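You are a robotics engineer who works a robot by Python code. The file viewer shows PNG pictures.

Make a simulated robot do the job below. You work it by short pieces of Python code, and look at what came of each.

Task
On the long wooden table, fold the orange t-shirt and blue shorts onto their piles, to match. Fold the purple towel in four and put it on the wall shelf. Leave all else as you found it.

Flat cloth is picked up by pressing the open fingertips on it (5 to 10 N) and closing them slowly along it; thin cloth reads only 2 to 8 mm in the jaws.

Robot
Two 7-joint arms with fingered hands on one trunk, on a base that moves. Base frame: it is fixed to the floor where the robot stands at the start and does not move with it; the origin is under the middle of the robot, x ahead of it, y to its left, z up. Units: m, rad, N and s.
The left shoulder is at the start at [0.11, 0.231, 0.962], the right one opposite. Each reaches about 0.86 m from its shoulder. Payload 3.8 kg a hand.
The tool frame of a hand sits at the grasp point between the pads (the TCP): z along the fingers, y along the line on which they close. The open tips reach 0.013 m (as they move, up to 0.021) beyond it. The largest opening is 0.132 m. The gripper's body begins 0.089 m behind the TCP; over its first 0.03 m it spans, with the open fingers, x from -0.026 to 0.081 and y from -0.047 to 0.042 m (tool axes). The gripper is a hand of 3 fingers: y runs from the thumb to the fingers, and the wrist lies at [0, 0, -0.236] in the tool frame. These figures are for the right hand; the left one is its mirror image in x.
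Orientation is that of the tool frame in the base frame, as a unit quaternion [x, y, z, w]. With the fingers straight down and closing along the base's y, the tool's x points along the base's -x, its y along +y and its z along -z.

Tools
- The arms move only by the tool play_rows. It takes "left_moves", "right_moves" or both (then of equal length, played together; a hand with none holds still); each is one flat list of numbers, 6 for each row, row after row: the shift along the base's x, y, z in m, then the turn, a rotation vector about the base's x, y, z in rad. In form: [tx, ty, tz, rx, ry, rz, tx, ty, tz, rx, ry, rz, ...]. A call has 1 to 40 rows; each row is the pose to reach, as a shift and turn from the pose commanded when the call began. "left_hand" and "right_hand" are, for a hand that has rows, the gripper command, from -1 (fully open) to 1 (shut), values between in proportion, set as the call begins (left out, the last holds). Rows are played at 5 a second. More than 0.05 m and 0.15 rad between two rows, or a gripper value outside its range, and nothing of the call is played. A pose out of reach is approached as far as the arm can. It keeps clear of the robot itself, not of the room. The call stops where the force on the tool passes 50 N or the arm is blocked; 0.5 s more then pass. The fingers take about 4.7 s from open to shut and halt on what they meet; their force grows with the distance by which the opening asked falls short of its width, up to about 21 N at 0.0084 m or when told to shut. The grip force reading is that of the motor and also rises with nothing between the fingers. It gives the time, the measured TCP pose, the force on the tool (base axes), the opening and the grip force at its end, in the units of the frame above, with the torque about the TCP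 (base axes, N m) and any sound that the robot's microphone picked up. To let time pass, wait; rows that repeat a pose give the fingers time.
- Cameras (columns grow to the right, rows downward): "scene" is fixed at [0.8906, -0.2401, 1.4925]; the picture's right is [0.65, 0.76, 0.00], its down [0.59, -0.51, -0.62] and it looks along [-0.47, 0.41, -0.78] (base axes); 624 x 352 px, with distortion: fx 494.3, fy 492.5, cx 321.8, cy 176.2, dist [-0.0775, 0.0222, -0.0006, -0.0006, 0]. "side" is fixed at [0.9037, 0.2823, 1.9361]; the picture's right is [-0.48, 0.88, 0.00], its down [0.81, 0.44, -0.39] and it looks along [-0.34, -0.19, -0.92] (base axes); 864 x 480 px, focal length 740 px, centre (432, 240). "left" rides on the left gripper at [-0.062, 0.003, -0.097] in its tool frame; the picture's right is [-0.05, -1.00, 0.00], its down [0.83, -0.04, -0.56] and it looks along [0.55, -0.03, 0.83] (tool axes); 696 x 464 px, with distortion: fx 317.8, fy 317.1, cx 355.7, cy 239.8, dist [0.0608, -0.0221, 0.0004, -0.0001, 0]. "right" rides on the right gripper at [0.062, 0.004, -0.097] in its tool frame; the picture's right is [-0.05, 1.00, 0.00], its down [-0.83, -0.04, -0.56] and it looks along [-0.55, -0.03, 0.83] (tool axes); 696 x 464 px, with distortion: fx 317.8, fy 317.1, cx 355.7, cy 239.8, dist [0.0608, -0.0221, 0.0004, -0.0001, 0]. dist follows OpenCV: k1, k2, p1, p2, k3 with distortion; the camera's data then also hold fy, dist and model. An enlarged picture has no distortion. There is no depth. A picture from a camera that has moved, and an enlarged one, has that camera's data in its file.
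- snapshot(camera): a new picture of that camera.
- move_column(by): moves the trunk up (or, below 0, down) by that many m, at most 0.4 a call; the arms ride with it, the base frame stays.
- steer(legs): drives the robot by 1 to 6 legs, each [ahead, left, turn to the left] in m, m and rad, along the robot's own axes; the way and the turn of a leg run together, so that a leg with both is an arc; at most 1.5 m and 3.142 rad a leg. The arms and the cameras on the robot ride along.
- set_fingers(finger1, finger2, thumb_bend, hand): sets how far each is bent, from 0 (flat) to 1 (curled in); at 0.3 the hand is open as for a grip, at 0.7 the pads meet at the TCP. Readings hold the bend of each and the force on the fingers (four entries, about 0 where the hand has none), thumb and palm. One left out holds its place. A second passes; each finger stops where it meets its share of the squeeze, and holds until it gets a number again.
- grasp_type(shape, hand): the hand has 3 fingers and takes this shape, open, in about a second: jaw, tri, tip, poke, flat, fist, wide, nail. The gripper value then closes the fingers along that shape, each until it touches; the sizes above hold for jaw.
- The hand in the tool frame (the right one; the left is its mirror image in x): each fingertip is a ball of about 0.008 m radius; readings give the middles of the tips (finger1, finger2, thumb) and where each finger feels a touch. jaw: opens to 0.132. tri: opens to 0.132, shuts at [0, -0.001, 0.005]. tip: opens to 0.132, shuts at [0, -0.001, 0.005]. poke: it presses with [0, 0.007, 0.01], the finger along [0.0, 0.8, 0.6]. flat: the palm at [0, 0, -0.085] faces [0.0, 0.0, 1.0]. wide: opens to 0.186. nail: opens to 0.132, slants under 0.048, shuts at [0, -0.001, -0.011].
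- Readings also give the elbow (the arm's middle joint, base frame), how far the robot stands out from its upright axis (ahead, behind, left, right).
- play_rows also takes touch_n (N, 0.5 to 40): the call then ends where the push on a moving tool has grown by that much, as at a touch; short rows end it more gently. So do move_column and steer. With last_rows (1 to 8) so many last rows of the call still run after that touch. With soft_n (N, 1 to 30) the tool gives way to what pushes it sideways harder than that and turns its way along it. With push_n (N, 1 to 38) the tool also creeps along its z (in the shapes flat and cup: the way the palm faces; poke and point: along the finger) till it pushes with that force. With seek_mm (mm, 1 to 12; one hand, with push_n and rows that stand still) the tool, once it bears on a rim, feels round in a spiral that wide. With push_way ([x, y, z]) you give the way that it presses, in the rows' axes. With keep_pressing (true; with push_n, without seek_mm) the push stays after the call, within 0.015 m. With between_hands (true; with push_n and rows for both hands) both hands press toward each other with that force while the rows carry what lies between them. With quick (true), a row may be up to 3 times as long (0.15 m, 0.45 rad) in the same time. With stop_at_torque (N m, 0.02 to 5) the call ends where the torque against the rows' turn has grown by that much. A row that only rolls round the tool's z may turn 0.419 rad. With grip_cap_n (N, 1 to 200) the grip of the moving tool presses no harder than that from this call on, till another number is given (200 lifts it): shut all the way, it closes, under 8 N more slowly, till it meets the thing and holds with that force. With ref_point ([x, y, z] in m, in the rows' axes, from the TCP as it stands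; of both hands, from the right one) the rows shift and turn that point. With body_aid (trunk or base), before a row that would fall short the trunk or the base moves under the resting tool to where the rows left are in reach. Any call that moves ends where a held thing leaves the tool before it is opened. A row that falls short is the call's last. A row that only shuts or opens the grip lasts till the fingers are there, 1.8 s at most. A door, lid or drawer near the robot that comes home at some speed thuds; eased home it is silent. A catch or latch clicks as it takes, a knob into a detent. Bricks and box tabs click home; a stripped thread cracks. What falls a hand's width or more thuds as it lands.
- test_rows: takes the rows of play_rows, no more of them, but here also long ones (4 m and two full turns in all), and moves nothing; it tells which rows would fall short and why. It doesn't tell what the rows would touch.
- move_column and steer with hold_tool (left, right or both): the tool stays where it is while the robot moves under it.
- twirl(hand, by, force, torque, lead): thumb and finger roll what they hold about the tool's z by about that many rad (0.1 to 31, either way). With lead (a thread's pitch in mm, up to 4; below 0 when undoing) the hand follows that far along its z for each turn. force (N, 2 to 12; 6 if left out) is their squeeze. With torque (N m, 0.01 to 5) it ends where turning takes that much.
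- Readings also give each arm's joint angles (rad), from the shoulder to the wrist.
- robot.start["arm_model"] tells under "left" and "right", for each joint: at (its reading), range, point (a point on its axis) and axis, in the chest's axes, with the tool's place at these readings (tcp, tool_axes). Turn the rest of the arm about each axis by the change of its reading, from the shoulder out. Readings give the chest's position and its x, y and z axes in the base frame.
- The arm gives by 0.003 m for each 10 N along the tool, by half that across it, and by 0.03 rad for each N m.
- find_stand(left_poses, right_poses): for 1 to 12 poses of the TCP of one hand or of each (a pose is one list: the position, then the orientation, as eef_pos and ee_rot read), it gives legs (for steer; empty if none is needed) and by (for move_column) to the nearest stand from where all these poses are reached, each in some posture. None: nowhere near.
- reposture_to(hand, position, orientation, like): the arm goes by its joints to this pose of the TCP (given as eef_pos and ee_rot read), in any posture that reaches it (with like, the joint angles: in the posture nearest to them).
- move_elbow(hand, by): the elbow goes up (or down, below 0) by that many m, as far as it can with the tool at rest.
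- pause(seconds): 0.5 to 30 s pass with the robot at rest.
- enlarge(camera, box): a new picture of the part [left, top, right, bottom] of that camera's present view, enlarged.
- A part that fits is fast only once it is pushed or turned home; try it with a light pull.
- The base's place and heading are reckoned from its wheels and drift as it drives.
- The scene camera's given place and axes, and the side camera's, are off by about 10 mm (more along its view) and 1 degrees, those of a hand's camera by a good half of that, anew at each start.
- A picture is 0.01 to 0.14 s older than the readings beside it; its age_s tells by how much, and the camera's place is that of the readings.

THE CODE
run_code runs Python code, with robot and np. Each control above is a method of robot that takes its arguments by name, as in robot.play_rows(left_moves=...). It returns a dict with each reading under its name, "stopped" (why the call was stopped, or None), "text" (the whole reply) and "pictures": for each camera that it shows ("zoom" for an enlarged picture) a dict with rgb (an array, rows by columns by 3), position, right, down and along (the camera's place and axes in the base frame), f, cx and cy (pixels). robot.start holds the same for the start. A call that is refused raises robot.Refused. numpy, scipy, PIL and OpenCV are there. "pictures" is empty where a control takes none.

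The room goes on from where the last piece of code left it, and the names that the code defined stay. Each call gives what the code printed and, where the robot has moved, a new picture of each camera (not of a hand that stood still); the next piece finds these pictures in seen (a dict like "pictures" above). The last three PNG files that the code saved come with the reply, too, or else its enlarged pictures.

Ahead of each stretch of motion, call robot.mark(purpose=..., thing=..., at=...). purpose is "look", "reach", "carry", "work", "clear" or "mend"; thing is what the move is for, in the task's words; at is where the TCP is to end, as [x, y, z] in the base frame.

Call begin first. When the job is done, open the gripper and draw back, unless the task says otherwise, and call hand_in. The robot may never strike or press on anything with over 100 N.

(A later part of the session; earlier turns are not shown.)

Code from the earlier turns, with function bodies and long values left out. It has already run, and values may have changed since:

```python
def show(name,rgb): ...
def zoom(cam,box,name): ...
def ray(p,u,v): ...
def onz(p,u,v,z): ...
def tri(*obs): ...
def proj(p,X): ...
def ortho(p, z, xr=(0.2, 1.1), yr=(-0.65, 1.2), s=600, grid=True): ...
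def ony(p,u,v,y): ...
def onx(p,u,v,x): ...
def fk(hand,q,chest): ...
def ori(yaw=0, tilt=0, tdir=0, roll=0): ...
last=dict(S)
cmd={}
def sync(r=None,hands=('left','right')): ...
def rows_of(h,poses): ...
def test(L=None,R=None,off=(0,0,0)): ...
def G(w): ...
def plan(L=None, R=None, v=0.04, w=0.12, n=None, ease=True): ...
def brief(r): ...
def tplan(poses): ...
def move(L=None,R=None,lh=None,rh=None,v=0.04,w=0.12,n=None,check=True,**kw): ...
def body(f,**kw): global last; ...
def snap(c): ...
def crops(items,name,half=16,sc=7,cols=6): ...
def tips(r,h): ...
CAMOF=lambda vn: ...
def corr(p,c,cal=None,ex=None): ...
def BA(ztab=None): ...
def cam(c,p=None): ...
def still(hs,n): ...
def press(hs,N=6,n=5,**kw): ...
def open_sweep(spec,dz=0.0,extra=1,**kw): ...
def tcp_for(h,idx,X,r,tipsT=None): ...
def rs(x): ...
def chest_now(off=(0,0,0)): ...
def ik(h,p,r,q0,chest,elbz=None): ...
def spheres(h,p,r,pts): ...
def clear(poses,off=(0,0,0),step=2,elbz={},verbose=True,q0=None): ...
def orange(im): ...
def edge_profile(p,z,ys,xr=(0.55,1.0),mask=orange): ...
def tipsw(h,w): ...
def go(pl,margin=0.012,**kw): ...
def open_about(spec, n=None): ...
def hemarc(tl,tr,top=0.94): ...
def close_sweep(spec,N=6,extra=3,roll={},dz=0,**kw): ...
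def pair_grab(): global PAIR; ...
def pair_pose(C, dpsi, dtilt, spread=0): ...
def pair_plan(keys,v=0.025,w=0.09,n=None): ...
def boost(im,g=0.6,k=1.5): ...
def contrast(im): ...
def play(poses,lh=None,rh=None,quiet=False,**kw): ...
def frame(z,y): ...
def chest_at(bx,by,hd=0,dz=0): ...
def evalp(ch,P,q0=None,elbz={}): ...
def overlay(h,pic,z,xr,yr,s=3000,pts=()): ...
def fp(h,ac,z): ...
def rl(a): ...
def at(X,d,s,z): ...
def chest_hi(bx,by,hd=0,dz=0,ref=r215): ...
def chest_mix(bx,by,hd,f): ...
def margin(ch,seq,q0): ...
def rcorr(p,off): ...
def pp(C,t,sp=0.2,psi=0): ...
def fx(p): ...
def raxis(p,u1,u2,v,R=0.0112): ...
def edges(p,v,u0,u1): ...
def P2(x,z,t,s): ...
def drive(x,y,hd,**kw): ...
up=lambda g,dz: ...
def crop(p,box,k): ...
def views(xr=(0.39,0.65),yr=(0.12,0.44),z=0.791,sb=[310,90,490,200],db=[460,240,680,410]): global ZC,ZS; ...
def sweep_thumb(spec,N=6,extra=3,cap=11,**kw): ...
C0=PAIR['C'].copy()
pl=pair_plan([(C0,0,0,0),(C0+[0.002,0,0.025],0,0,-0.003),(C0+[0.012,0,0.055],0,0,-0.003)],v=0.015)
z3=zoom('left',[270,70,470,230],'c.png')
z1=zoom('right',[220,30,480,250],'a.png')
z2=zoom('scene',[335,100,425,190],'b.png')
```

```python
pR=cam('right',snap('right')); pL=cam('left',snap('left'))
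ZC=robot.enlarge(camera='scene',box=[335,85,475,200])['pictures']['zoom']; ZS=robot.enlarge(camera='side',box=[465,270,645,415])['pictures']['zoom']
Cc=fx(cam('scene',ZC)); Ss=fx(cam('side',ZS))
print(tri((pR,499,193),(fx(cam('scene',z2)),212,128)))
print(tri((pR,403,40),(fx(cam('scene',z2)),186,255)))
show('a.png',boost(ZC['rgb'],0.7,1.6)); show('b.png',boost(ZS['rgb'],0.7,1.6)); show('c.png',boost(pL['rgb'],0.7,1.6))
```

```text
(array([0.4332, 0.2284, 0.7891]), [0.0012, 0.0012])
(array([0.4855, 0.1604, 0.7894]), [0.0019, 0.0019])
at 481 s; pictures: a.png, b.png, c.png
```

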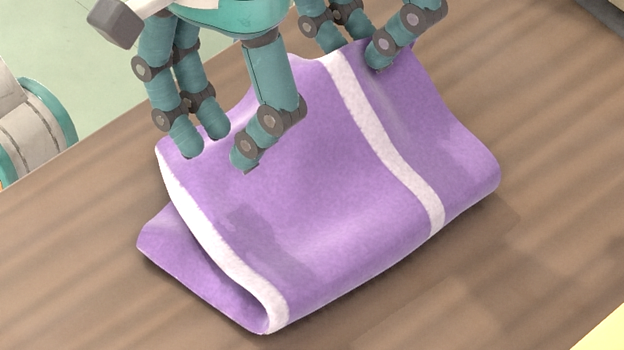

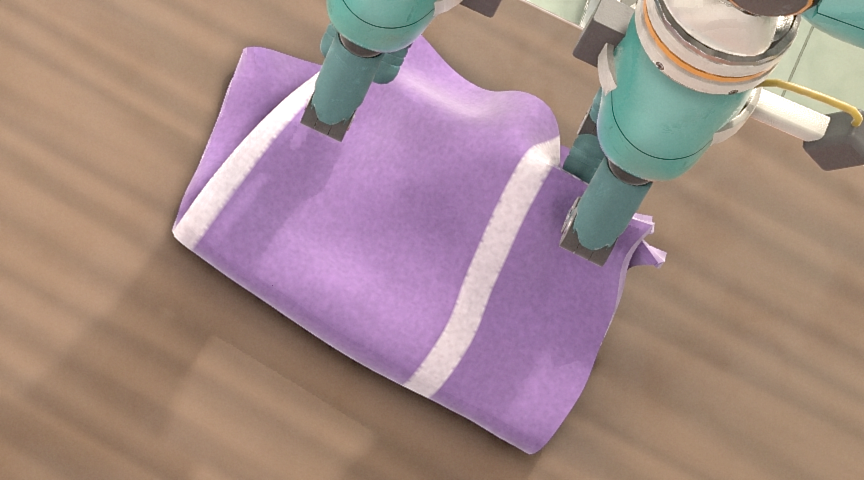

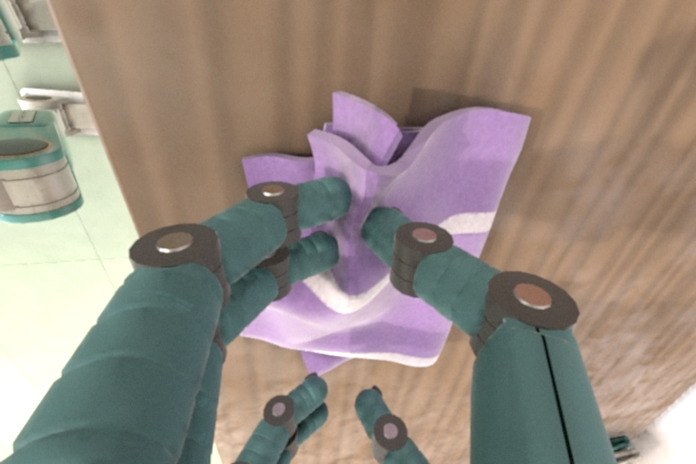

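```python
L=[((0.535,0.351,0.893),ori(90,8)),((0.60,0.353,0.908),ori(90,5)),((0.655,0.353,0.895),ori(90,3))]
R=[((0.47,0.205,0.865),ori(90,16)),((0.435,0.205,0.86),ori(90,24)),((0.415,0.21,0.85),ori(90,30))]
pl=plan(L=L,R=R,v=0.018)
print(len(pl['left']),tplan(pl))
clear(pl,step=1,verbose=True)
```

```text
13 every row is in reach
left q end [ 2.33  0.59 -1.3   0.74 -1.51  1.73  0.68] elbow [0.399 0.515 1.068]
right q end [ 2.21  1.02 -1.25  2.43  1.32 -1.7  -1.25] elbow [ 0.369 -0.08   1.061]
{('arms',): (np.float64(0.04), 0, 'hand', 'hand')}
at 481 s; pictures: scene, side
```

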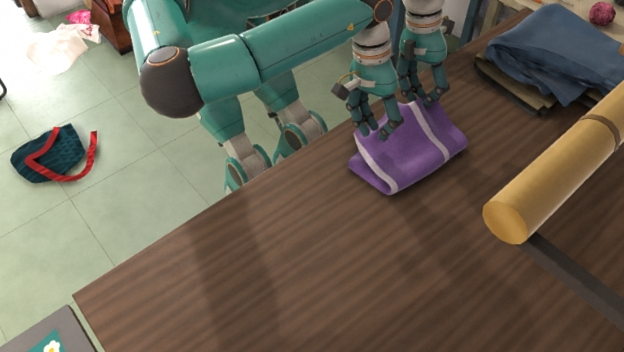

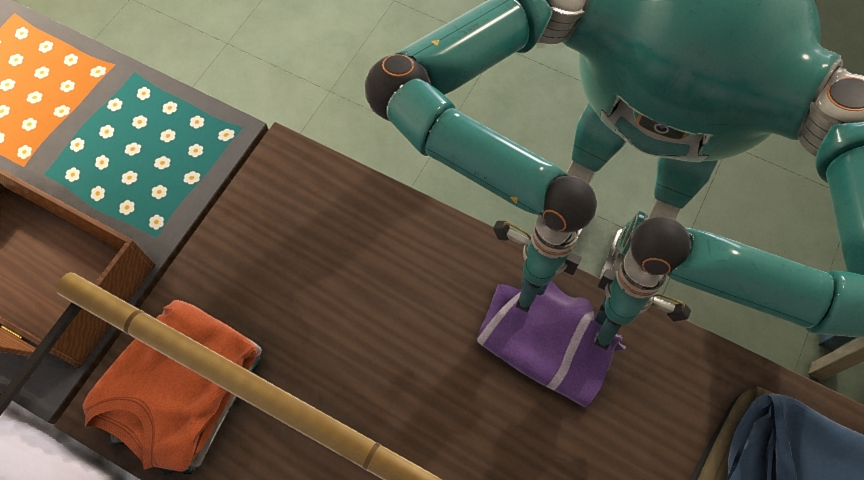

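```python
R=[((0.48,0.208,0.866),ori(90,15)),((0.462,0.205,0.864),ori(90,21)),((0.452,0.205,0.858),ori(90,25))]
pl=plan(L=L,R=R,v=0.018)
robot.mark(purpose='mend',thing='purple towel',at=[0.655,0.353,0.895])
r=go(pl)
def views(xr=(0.39,0.79),yr=(0.10,0.46),z=0.791,sb=[310,70,520,220],db=[440,250,680,470],hands=True):
    if hands:
        a=overlay('left',cam('left',snap('left')),z,xr,yr,1900)
        b=overlay('right',cam('right',snap('right')),z+0.003,xr,yr,1900)
        show('a.png',np.hstack([a,b]))
    global ZS,ZC
    ZC=robot.enlarge(camera='scene',box=sb)['pictures']['zoom']
    ZS=robot.enlarge(camera='side',box=db)['pictures']['zoom']
    show('b.png',boost(ZC['rgb'],0.7,1.5)); show('c.png',boost(ortho(fx(cam('side',ZS)),z,xr,yr,2400)))
    print(tips(last,'left').round(4)); print(tips(last,'right').round(4))
views(hands=False)
```

```text
{('arms',): (np.float64(0.039), 0, 'hand', 'hand')}
t 483.9 stopped: None
  left pos [0.6553, 0.354, 0.8928] F [0.0, 0.0, -0.7] w 0.0101 ff 15.7 [0.0, 0.1, 0.0, 0.0, 0.1, 0.0] q [2.321, 0.59, -1.295, 0.75, -1.515, 1.733, 0.684] elb [0.399, 0.516, 1.0668]
  right pos [0.4529, 0.205, 0.8556] F [0.4, -0.3, 0.0] w 0.0148 ff 0.0 [0.0, 0.0, 0.0, 0.0, 0.0, 0.1] q [2.203, 1.063, -1.246, 2.26, 1.389, -1.627, -1.456] elb [0.362, -0.093, 1.0619]
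[[0.6487 0.3659 0.8879]
 [0.6457 0.3414 0.8891]
 [0.6686 0.3539 0.8907]]
[[0.441  0.1931 0.8445]
 [0.4407 0.2168 0.8438]
 [0.4697 0.2057 0.8597]]
at 484 s; pictures: scene, right, left, side, b.png, c.png
```

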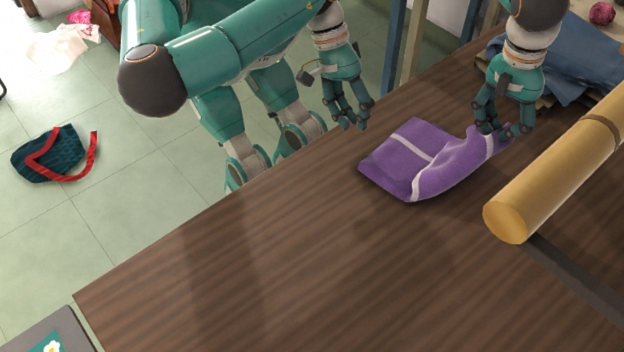

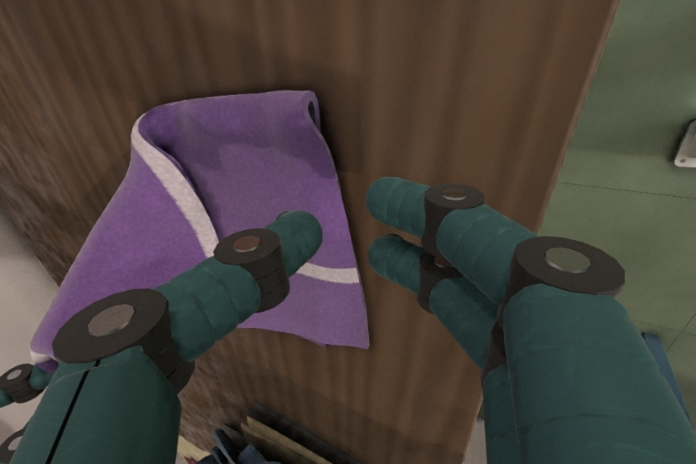

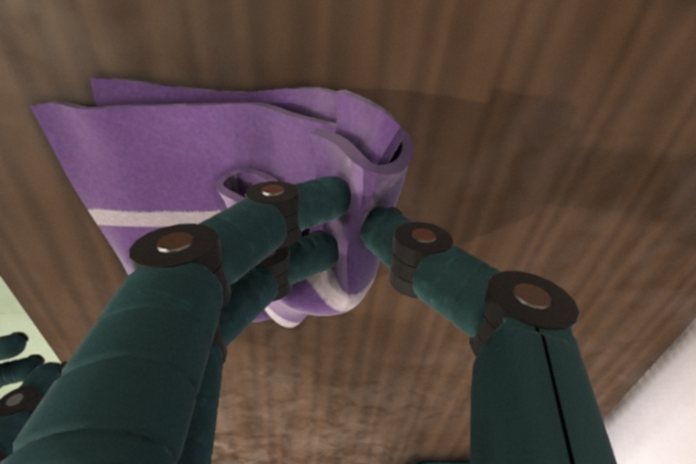

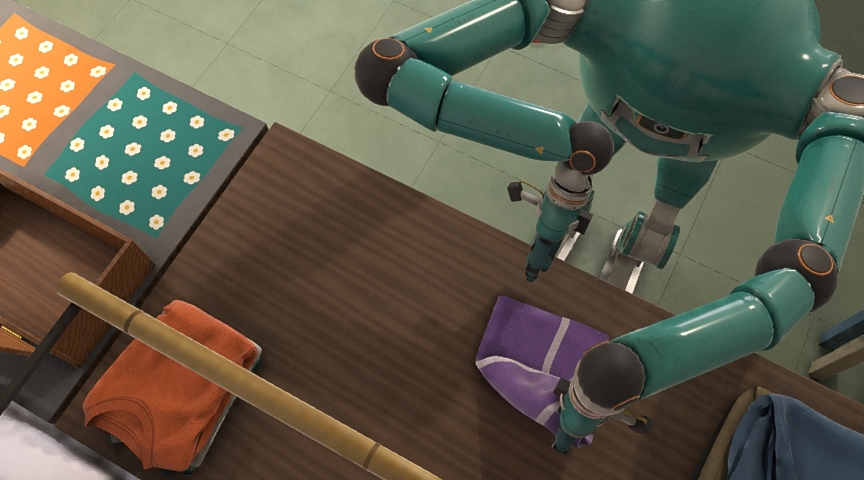

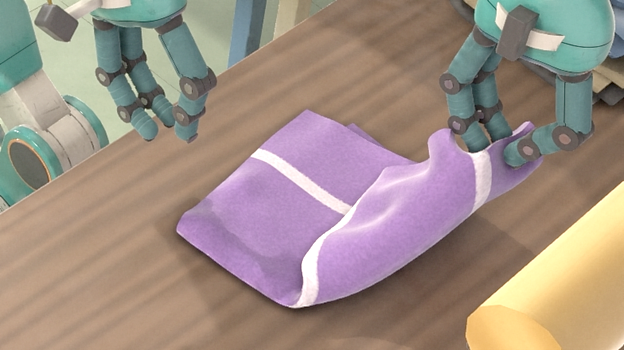

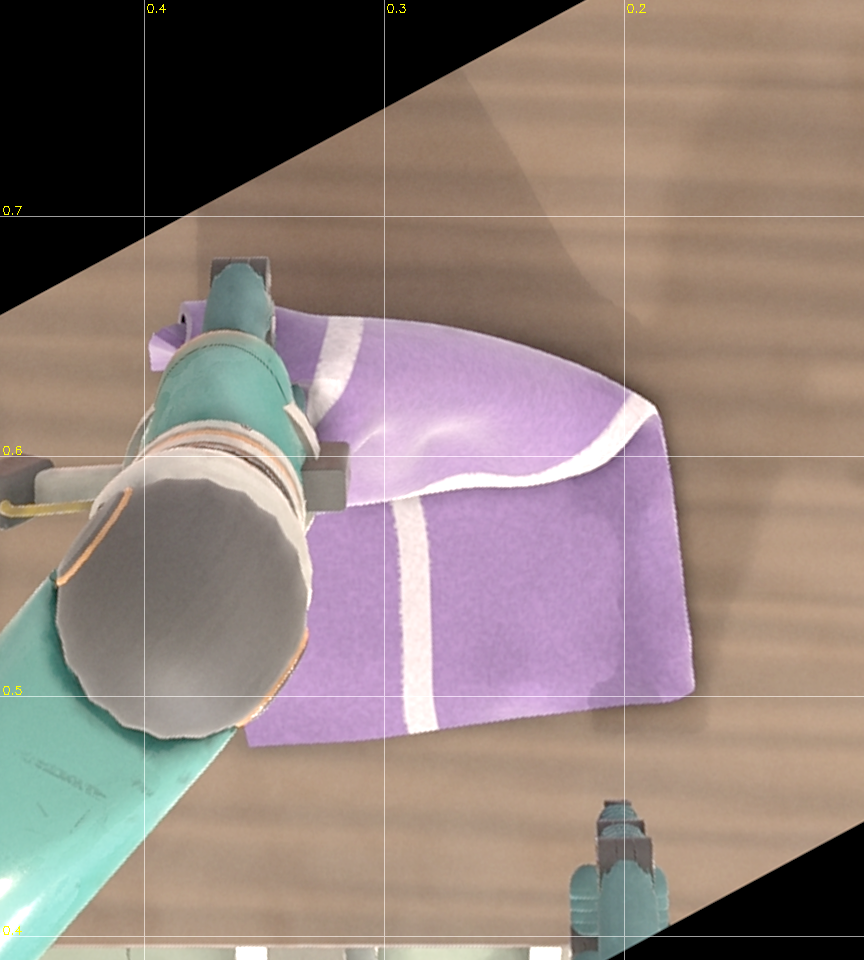

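```python
zr=zoom('right',[100,80,300,300],'a.png'); show('a.png',boost(zr['rgb'],0.7,1.6))
zc=zoom('scene',[395,120,505,210],'b.png'); show('b.png',boost(zc['rgb'],0.7,1.6))
zs=zoom('side',[465,335,585,435],'c.png'); show('c.png',boost(zs['rgb'],0.7,1.6))
```

```text
at 484 s; pictures: a.png, b.png, c.png
```

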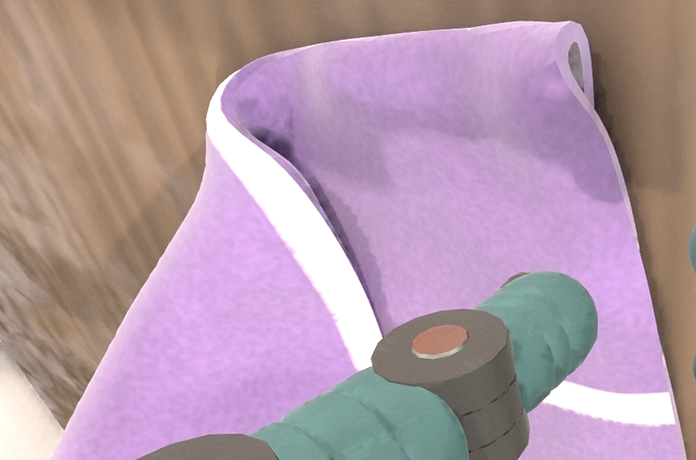

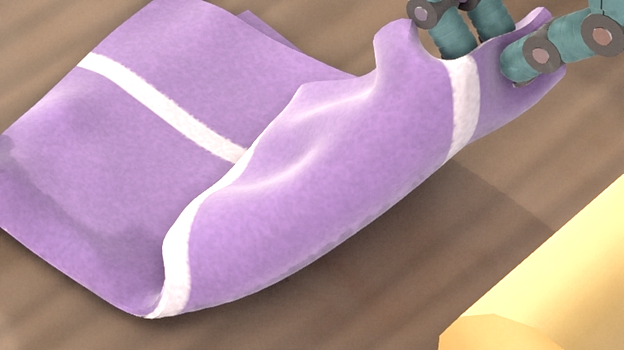

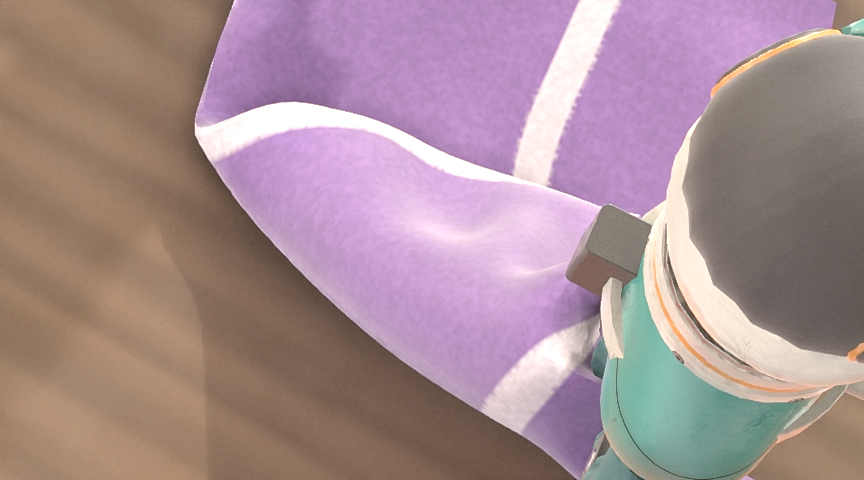

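```python
L=[((0.70,0.355,0.868),ori(90,7)),((0.738,0.358,0.835),ori(90,12))]
R=[((0.50,0.24,0.85),ori(85,33)),((0.545,0.275,0.835),ori(78,40,-12))]
pl=plan(L=L,R=R,v=0.018)
robot.mark(purpose='mend',thing='purple towel',at=[0.738,0.358,0.835])
r=go(pl)
views(xr=(0.44,0.82),sb=[340,80,540,230],db=[430,270,670,480],hands=False)
```

```text
Traceback (most recent call last):
  File "code214", line 6, in <module>
    r=go(pl)
  File "code42", line 4, in go
    if 'every row is in reach' not in t: raise RuntimeError(t)
                                         ^^^^^^^^^^^^^^^^^^^^^
RuntimeError: left hand would fall short: row 7, 8, 9 (row 7: the arm is stretched; short by 0.016 m and 0.017 rad; no clear posture reaches the last pose from here; it does with the base 0.1 m ahead and 0.0 to the left; it does with the tool turned by [0.0, -0.262, 0.0] rad about the base axes; with body_aid the robot looks for a place from which the rows are in reach)
at 484 s; pictures: scene, side
```

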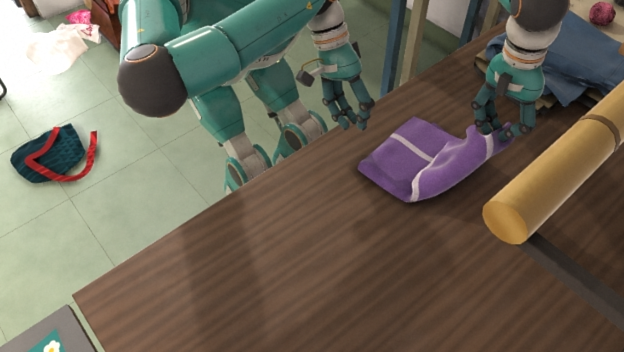

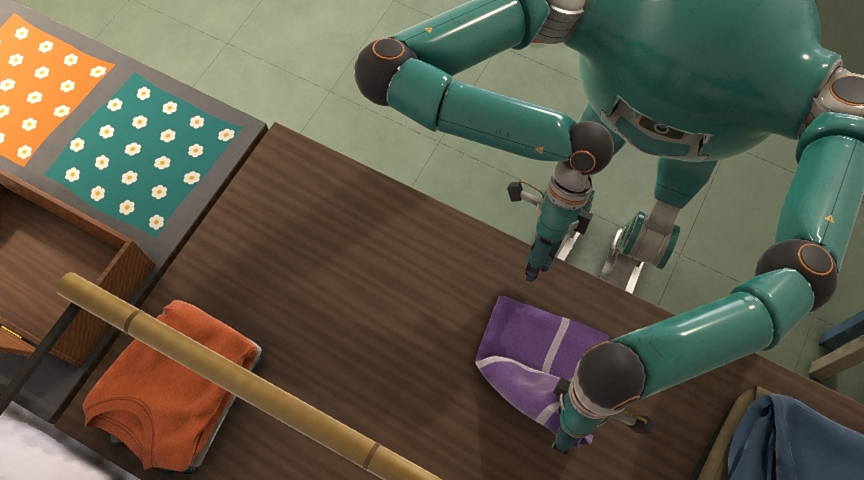

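```python
L=[((0.697,0.355,0.868),ori(90,14)),((0.732,0.358,0.835),ori(90,24))]
pl=plan(L=L,R=R,v=0.018)
robot.mark(purpose='mend',thing='purple towel',at=[0.732,0.358,0.835])
r=go(pl)
views(xr=(0.44,0.82),sb=[340,80,540,230],db=[430,270,670,480],hands=False)
```

```text
{}
t 486.1 stopped: None
  left pos [0.7325, 0.3597, 0.8318] F [-0.2, -0.2, -0.8] w 0.0101 ff 16.2 [0.0, 0.1, 0.0, 0.1, 0.1, 0.1] q [2.203, 0.654, -1.37, 0.942, -1.766, 1.326, 0.812] elb [0.4039, 0.545, 1.0311]
  right pos [0.5462, 0.2747, 0.8328] F [0.2, -0.5, -0.2] w 0.0148 ff 0.1 [0.1, 0.0, 0.0, 0.0, 0.0, 0.1] q [2.21, 0.723, -1.403, 1.923, 1.016, -1.698, -1.271] elb [0.3991, 0.0081, 1.0367]
[[0.7281 0.3716 0.8249]
 [0.7249 0.3471 0.8248]
 [0.7466 0.36   0.8349]]
[[0.5353 0.2648 0.8189]
 [0.54   0.2881 0.8183]
 [0.5612 0.2722 0.8411]]
at 486 s; pictures: scene, right, left, side, b.png, c.png
```

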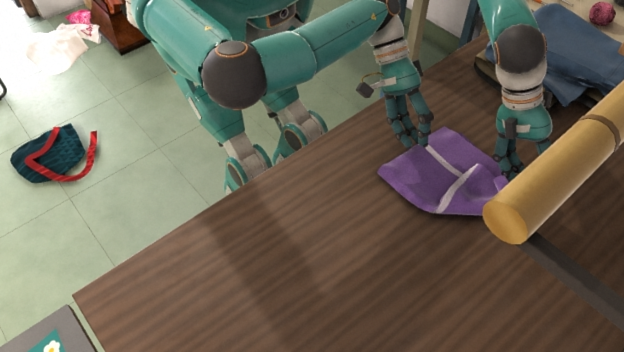

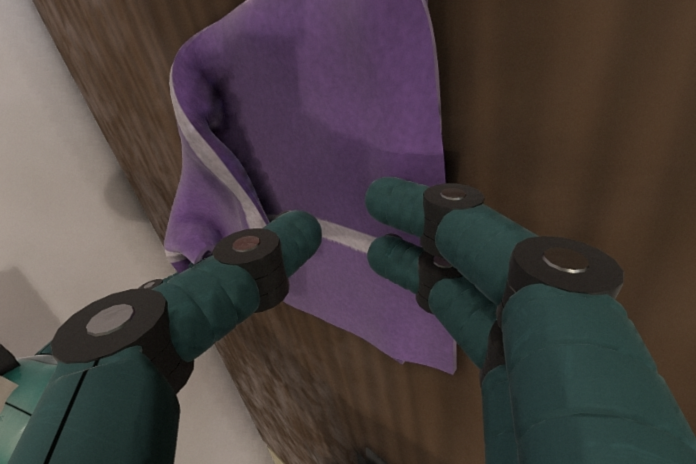

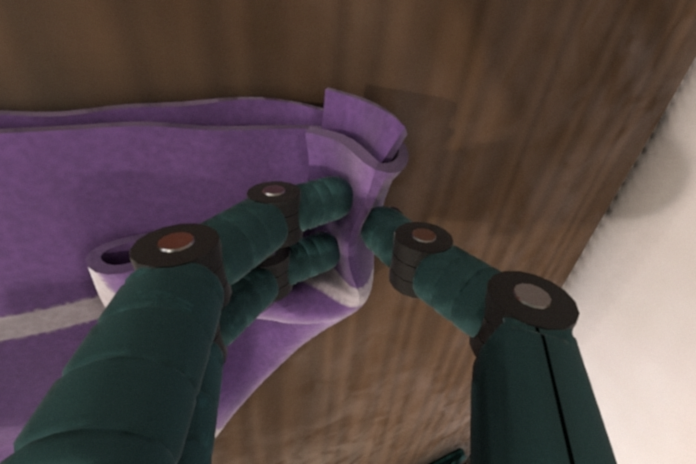

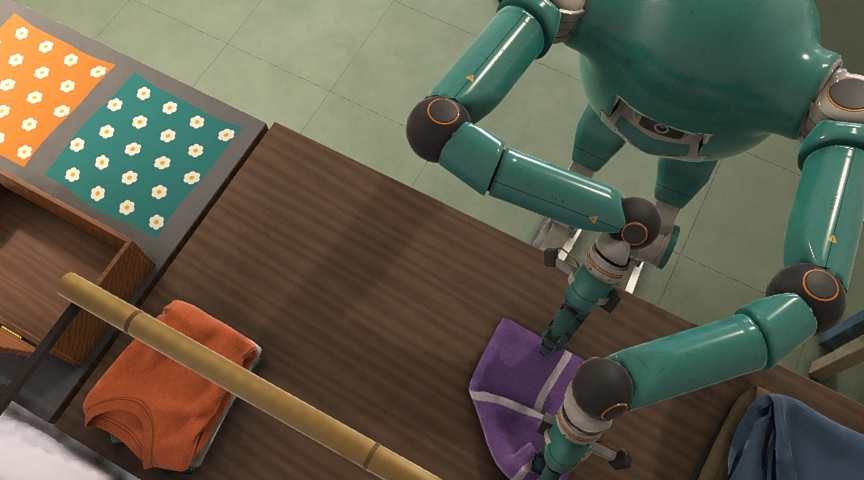

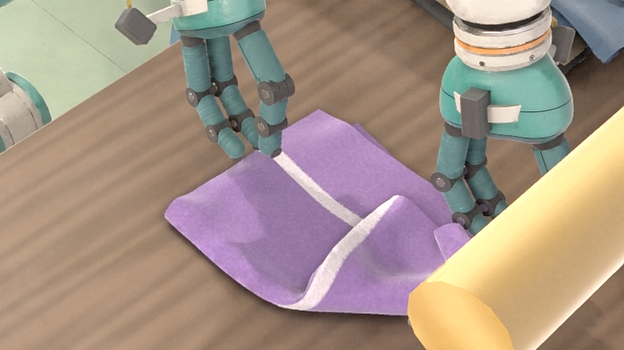

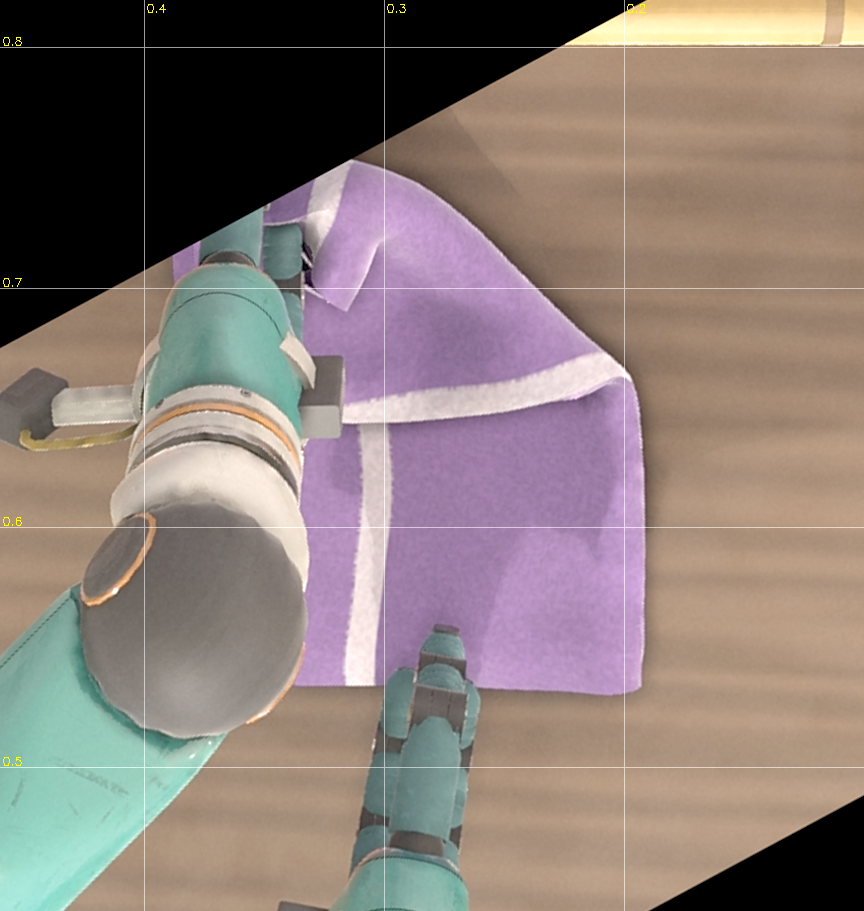

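```python
w=0.085
def fp(X,o,w=w): return tcp_for('right',[0,1],X,o,tipsw('right',w))
R1=[fp((0.57,0.277,0.812),ori(88,42,-2),0.05),fp((0.605,0.276,0.8025),ori(95,42,6))]
L1=[((0.7325,0.359,0.835),ori(90,24,-8)),((0.7325,0.359,0.835),ori(90,25,-18))]
pl1=plan(L=L1,R=R1,n=13)
print(tplan(pl1)); clear(pl1,step=1,verbose=True)
sv=dict(cmd); cmd['left']=pl1['left'][-1]; cmd['right']=pl1['right'][-1]
R2=[fp((0.65,0.274,0.8012),ori(95,42,6)),fp((0.685,0.264,0.805),ori(95,42,6)),fp((0.72,0.245,0.818),ori(93,42,4)),fp((0.755,0.222,0.824),ori(90,42,0)),fp((0.785,0.205,0.83),ori(90,44,0))]
pl2=plan(L=[cmd['left']]*5,R=R2,v=0.016)
cmd.update(sv)
full={h:pl1[h]+pl2[h] for h in pl1}
print(len(full['left']),tplan(full)); clear(full,step=1,verbose=True)
print([p[0].round(3) for p in full['right'][::4]])
```

```text
every row is in reach
left q end [ 2.16  0.73 -1.3   1.   -1.7   1.25  0.78] elbow [0.402 0.572 1.025]
right q end [ 2.18  0.81 -1.41  1.71  0.97 -1.31 -1.74] elbow [ 0.394 -0.023  1.033]
{('arms',): (np.float64(0.051), 12, 'hand', 'hand')}
29 every row is in reach
left q end [ 2.16  0.73 -1.3   1.   -1.7   1.25  0.78] elbow [0.402 0.572 1.025]
right q end [ 2.19  0.61 -1.37  0.81  1.13 -1.03 -2.32] elbow [0.404 0.041 1.024]
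{('arms',): (np.float64(0.018), 18, 'hand', 'hand')}
[array([0.546, 0.275, 0.835]), array([0.573, 0.276, 0.837]), array([0.61 , 0.277, 0.839]), array([0.639, 0.279, 0.84 ]), array([0.677, 0.277, 0.839]), array([0.735, 0.259, 0.848]), array([0.786, 0.224, 0.861]), array([0.818, 0.205, 0.868])]
at 486 s; pictures: scene, side
```

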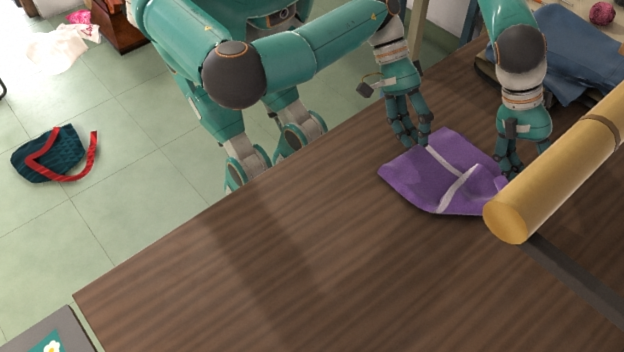

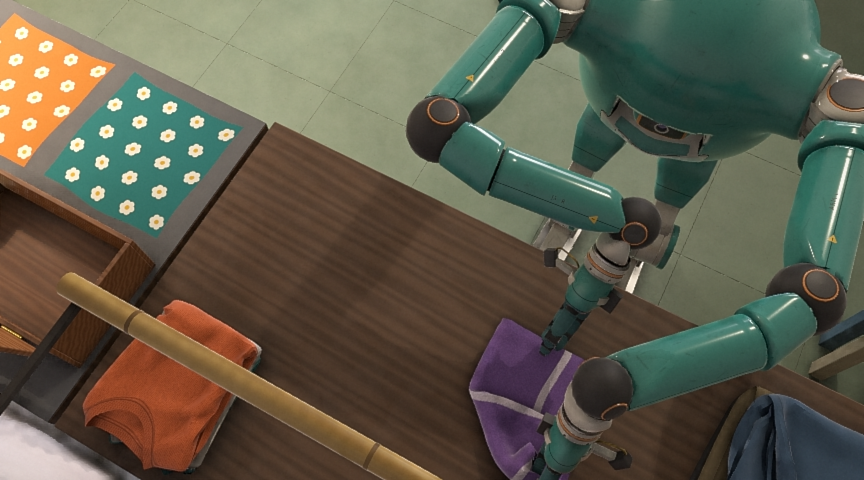

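```python
R1=[fp((0.57,0.274,0.812),ori(88,42,-2),0.05),fp((0.605,0.271,0.8025),ori(95,42,6))]
pl1=plan(L=L1,R=R1,n=13)
sv=dict(cmd); cmd['left']=pl1['left'][-1]; cmd['right']=pl1['right'][-1]
R2=[fp((0.65,0.269,0.8012),ori(95,42,6)),fp((0.69,0.259,0.806),ori(95,42,6))]
pl2=plan(L=[cmd['left']]*2,R=R2,v=0.016,ease=False)
cmd.update(sv)
full={h:pl1[h]+pl2[h] for h in pl1}
robot.mark(purpose='mend',thing='purple towel',at=[0.725,0.262,0.843])
r=go(full,rh=G(w))
views(xr=(0.44,0.82),sb=[340,80,540,230],db=[430,270,670,480],hands=False)
```

```text
{('arms',): (np.float64(0.022), 17, 'hand', 'hand')}
t 490.2 stopped: None
  left pos [0.7328, 0.3601, 0.8328] F [0.6, -0.1, -0.7] w 0.0101 ff 16.2 [0.0, 0.0, 0.1, 0.1, 0.0, 0.1] q [2.157, 0.73, -1.306, 1.005, -1.712, 1.255, 0.791] elb [0.4019, 0.5721, 1.0231]
  right pos [0.7247, 0.2612, 0.8411] F [-0.2, -0.3, 0.0] w 0.0857 ff 0.1 [0.1, 0.0, 0.0, 0.0, 0.0, 0.0] q [2.168, 0.745, -1.407, 1.349, 1.035, -1.148, -1.998] elb [0.399, -0.003, 1.0251]
[[0.7287 0.3711 0.8244]
 [0.7249 0.3469 0.8275]
 [0.7469 0.3604 0.8358]]
[[0.6924 0.2475 0.8042]
 [0.6894 0.2705 0.8037]
 [0.766  0.2646 0.8728]]
at 490 s; pictures: scene, right, left, side, b.png, c.png
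```

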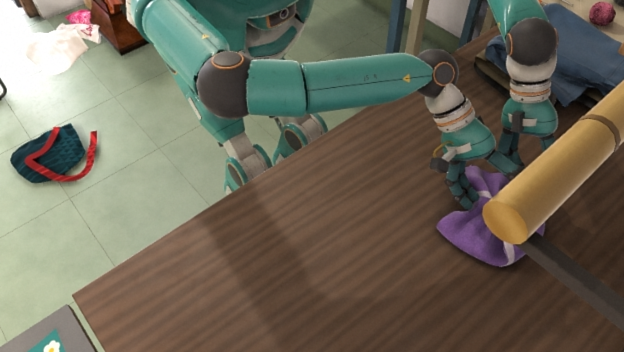

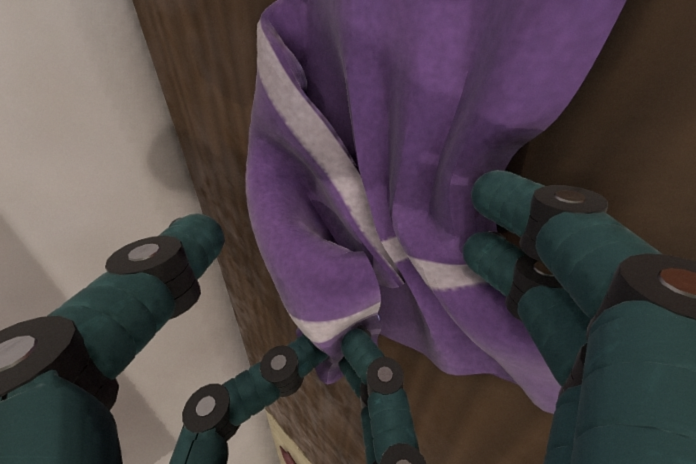

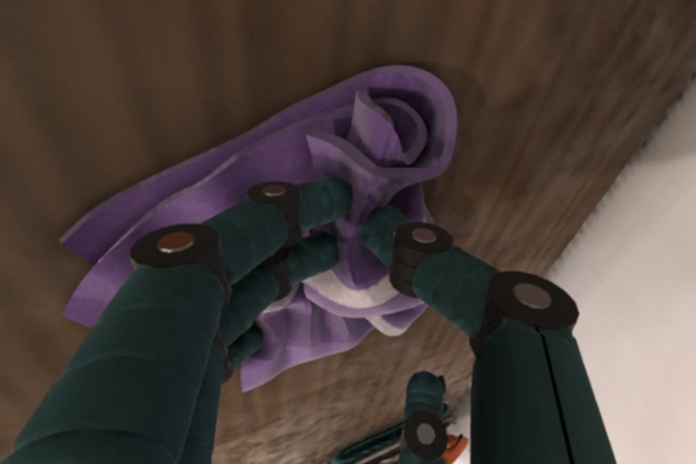

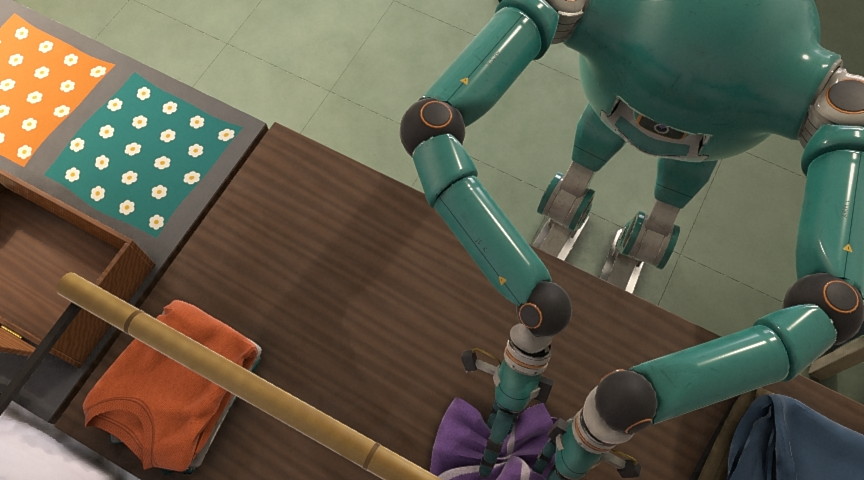

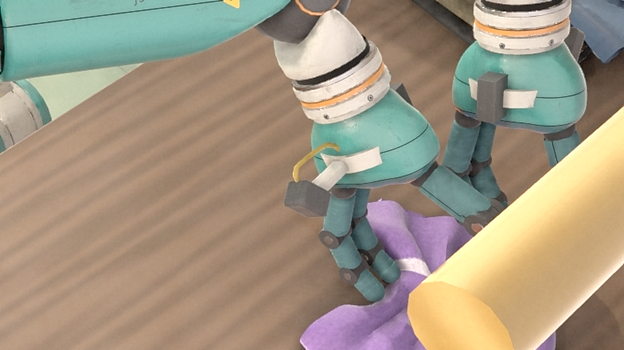

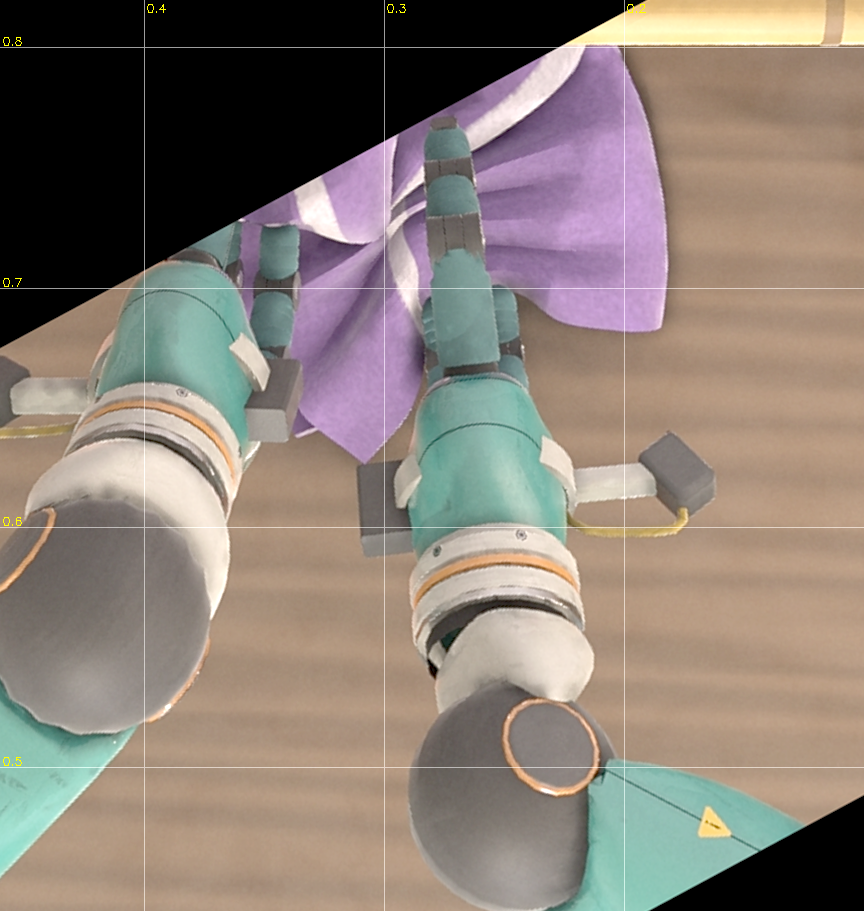

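```python
q0={h:last[h+'_joint angles'] for h in('left','right')}
b=last['robot x, y, heading']
print(chest_now(np.zeros(3))[0],chest_mix(b[0],b[1],0,0)[0],chest_mix(b[0],b[1],0,1)[0])
for f in (0,0.5):
  ch=chest_mix(b[0],b[1],0,f)
  for psi,PL in [(90,(0.54,0.46,1.10)),(70,(0.56,0.44,1.10)),(55,(0.58,0.43,1.10)),(45,(0.60,0.44,1.10))]:
    d=np.array([np.cos(np.radians(psi)),np.sin(np.radians(psi)),0]); C=np.array(PL)-0.13*d-[0,0,0.10]
    mid={'left':((np.array(PL)+cmd['left'][0])/2,ori((90+psi)/2,22,psi/2)),'right':((0.58,0.17,0.93),ori(80,40,30))}
    P1={'left':(PL,ori(psi,32,psi)),'right':(C-0.08*d+[0,0,0.02],ori(psi,65,psi))}
    P2={'left':(PL,ori(psi,32,psi)),'right':(C,ori(psi,65,psi))}
    print(f,psi); print('\n'.join(margin(ch,[mid,P1,P2],q0)[1:]))
```

```text
[0.0352 0.2881 0.9891] [0.04279772 0.29275009 0.9513    ] [0.00540564 0.29148832 1.1159    ]
0 90
l e0.062 m0.02(j6) q4 0.86 ez1.18 | r e0.000 m0.59(j5) q4 1.57 ez0.97
l e0.062 m0.02(j6) q4 0.86 ez1.18 | r e0.000 m0.72(j5) q4 1.59 ez0.96
0 70
l e0.029 m0.02(j6) q4 0.99 ez1.19 | r e0.000 m0.43(j4) q4 2.08 ez1.02
l e0.029 m0.02(j6) q4 0.99 ez1.19 | r e0.000 m0.51(j4) q4 2.01 ez1.02
0 55
l e0.002 m0.02(j6) q4 1.00 ez1.19 | r e0.000 m0.17(j4) q4 2.34 ez1.04
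l e0.002 m0.02(j6) q4 1.00 ez1.19 | r e0.000 m0.32(j4) q4 2.19 ez1.03
0 45
l e0.000 m0.02(j6) q4 1.04 ez1.17 | r e0.000 m0.10(j4) q4 2.41 ez1.04
l e0.000 m0.02(j6) q4 1.04 ez1.17 | r e0.000 m0.30(j4) q4 2.21 ez1.02
0.5 90
l e0.000 m0.02(j6) q4 1.04 ez1.26 | r e0.000 m0.63(j5) q4 1.58 ez1.01
l e0.000 m0.02(j6) q4 1.04 ez1.26 | r e0.000 m0.73(j7) q4 1.58 ez1.00
0.5 70
l e0.000 m0.02(j6) q4 1.15 ez1.24 | r e0.000 m0.39(j4) q4 2.12 ez1.08
l e0.000 m0.02(j6) q4 1.15 ez1.24 | r e0.000 m0.50(j4) q4 2.02 ez1.06
0.5 55
l e0.000 m0.02(j6) q4 1.21 ez1.22 | r e0.000 m0.11(j4) q4 2.40 ez1.09
l e0.000 m0.02(j6) q4 1.21 ez1.22 | r e0.000 m0.30(j4) q4 2.22 ez1.06
0.5 45
l e0.000 m0.10(j6) q4 1.25 ez1.21 | r e0.000 m0.03(j4) q4 2.48 ez1.06
l e0.000 m0.10(j6) q4 1.25 ez1.21 | r e0.000 m0.27(j4) q4 2.24 ez1.04
at 490 s; pictures: none, as the robot has not moved
```

```python
robot.mark(purpose='mend',thing='purple towel',at=[0.733,0.36,0.943])
r=body(robot.move_column,by=0.11)
L=[((0.70,0.39,1.02),ori(90,22,20)),((0.62,0.43,1.085),ori(88,27,55)),((0.54,0.44,1.10),ori(85,30,72))]
R=[((0.65,0.19,0.965),ori(92,42,25)),((0.57,0.16,0.985),ori(88,50,55)),((0.51,0.165,1.0),ori(85,58,80))]
pl=plan(L=L,R=R,v=0.028)
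print(len(pl['left']),tplan(pl)); clear(pl,step=1,verbose=True)
```

```text
t 492.3 stopped: None
  left pos [0.7331, 0.3609, 0.9406] F [0.3, 0.5, -0.6] w 0.0101 ff 15.7 [0.0, 0.1, 0.1, 0.0, 0.0, 0.0] q [1.998, 0.593, -1.244, 0.798, -1.717, 1.251, 0.665] elb [0.3819, 0.5439, 1.1289]
  right pos [0.7255, 0.2615, 0.9492] F [0.4, -0.4, -0.2] w 0.0857 ff 0.0 [0.0, 0.0, 0.1, 0.0, 0.0, 0.0] q [1.864, 0.602, -1.107, 1.206, 0.881, -1.237, -2.183] elb [0.38, 0.015, 1.0899]
  base [-0.0215, 0.2922, -0.006] chest [0.0134, 0.2885, 1.0966] [[0.9111, -0.0031, -0.4121], [0.0034, 1.0, -0.0002], [0.4121, -0.0012, 0.9111]] travel [-0.396, 0.086] out [0.8, 0.28, 0.32, 0.34]
15 every row is in reach
left q end [ 2.44  0.8  -1.56  1.35 -1.48  1.99  0.88] elbow [0.338 0.574 1.269]
right q end [ 1.22  1.23 -0.48  1.81  2.06 -1.07 -2.37] elbow [ 0.247 -0.205  1.038]
{('left', 'shelf'): (np.float64(0.018), 2, 'hand'), ('arms',): (np.float64(0.029), 0, 'hand', 'hand')}
at 493 s; pictures: scene, right, left, side
```

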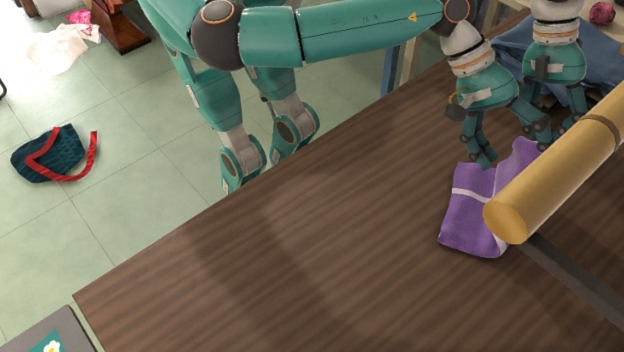

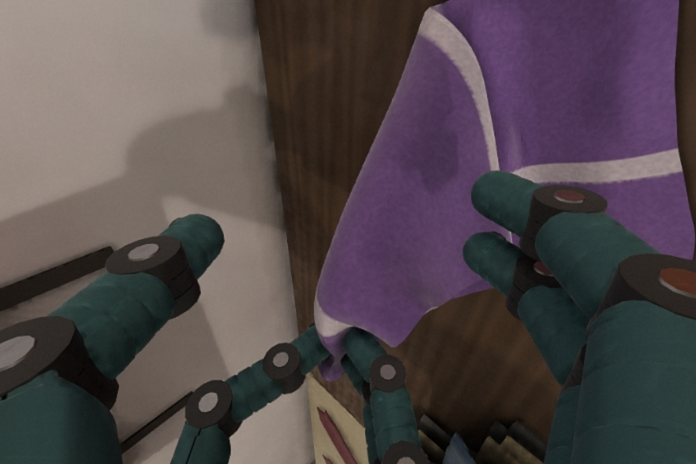

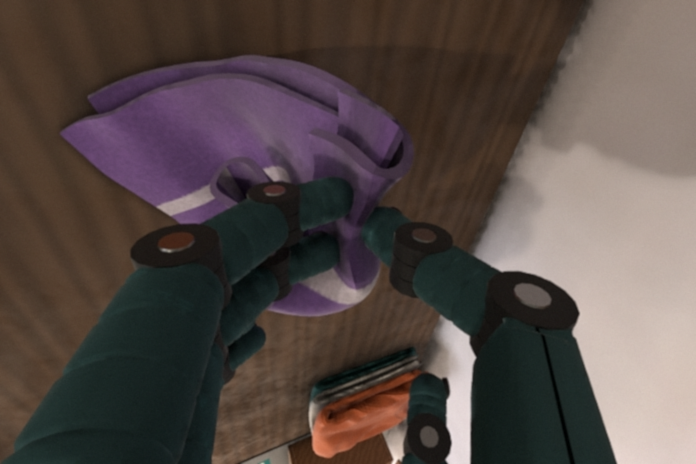

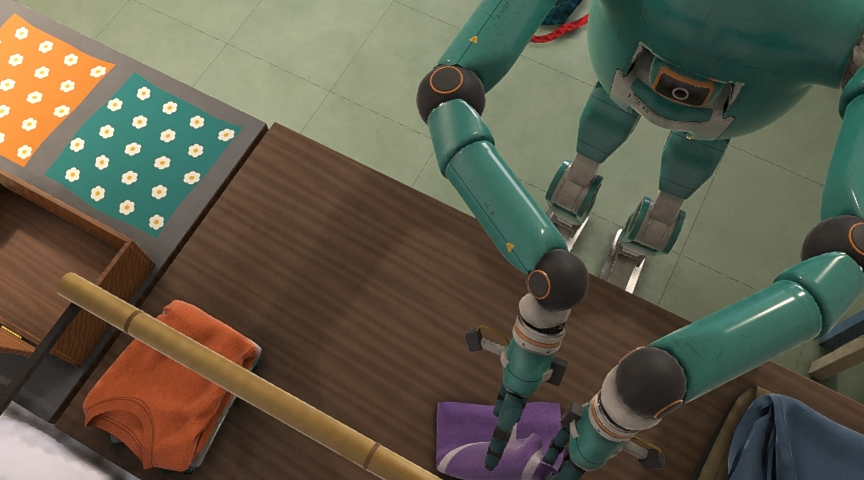

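```python
L=[((0.675,0.37,0.975),ori(90,25,0)),((0.60,0.41,1.06),ori(88,27,45)),((0.54,0.44,1.10),ori(85,30,70))]
R=[((0.65,0.20,0.965),ori(92,42,22)),((0.57,0.165,0.985),ori(88,50,55)),((0.51,0.17,1.0),ori(85,58,80))]
pl=plan(L=L,R=R,v=0.025)
robot.mark(purpose='mend',thing='purple towel',at=[0.54,0.44,1.10])
r=go(pl,margin=0.02,rh=G(0.06))
zc=zoom('scene',[380,0,540,170],'a.png'); show('a.png',boost(zc['rgb'],0.7,1.6))
zs=zoom('side',[560,240,800,440],'b.png'); show('b.png',boost(zs['rgb'],0.7,1.6))
```

```text
{('left', 'shelf'): (np.float64(0.033), 0, 'hand'), ('arms',): (np.float64(0.027), 0, 'hand', 'hand')}
t 496.6 stopped: None
  left pos [0.5395, 0.4393, 1.1017] F [0.3, 0.0, -1.1] w 0.0101 ff 16.0 [0.0, 0.1, 0.0, 0.0, 0.0, 0.0] q [2.559, 0.801, -1.735, 1.363, -1.367, 1.869, 0.862] elb [0.322, 0.5701, 1.2939]
  right pos [0.5099, 0.1701, 1.0014] F [0.2, -0.4, -0.5] w 0.0601 ff 0.0 [0.0, 0.0, 0.0, 0.0, 0.0, 0.0] q [1.232, 1.232, -0.492, 1.815, 2.054, -1.054, -2.351] elb [0.2492, -0.2039, 1.0389]
at 497 s; pictures: scene, right, left, side, a.png, b.png
```

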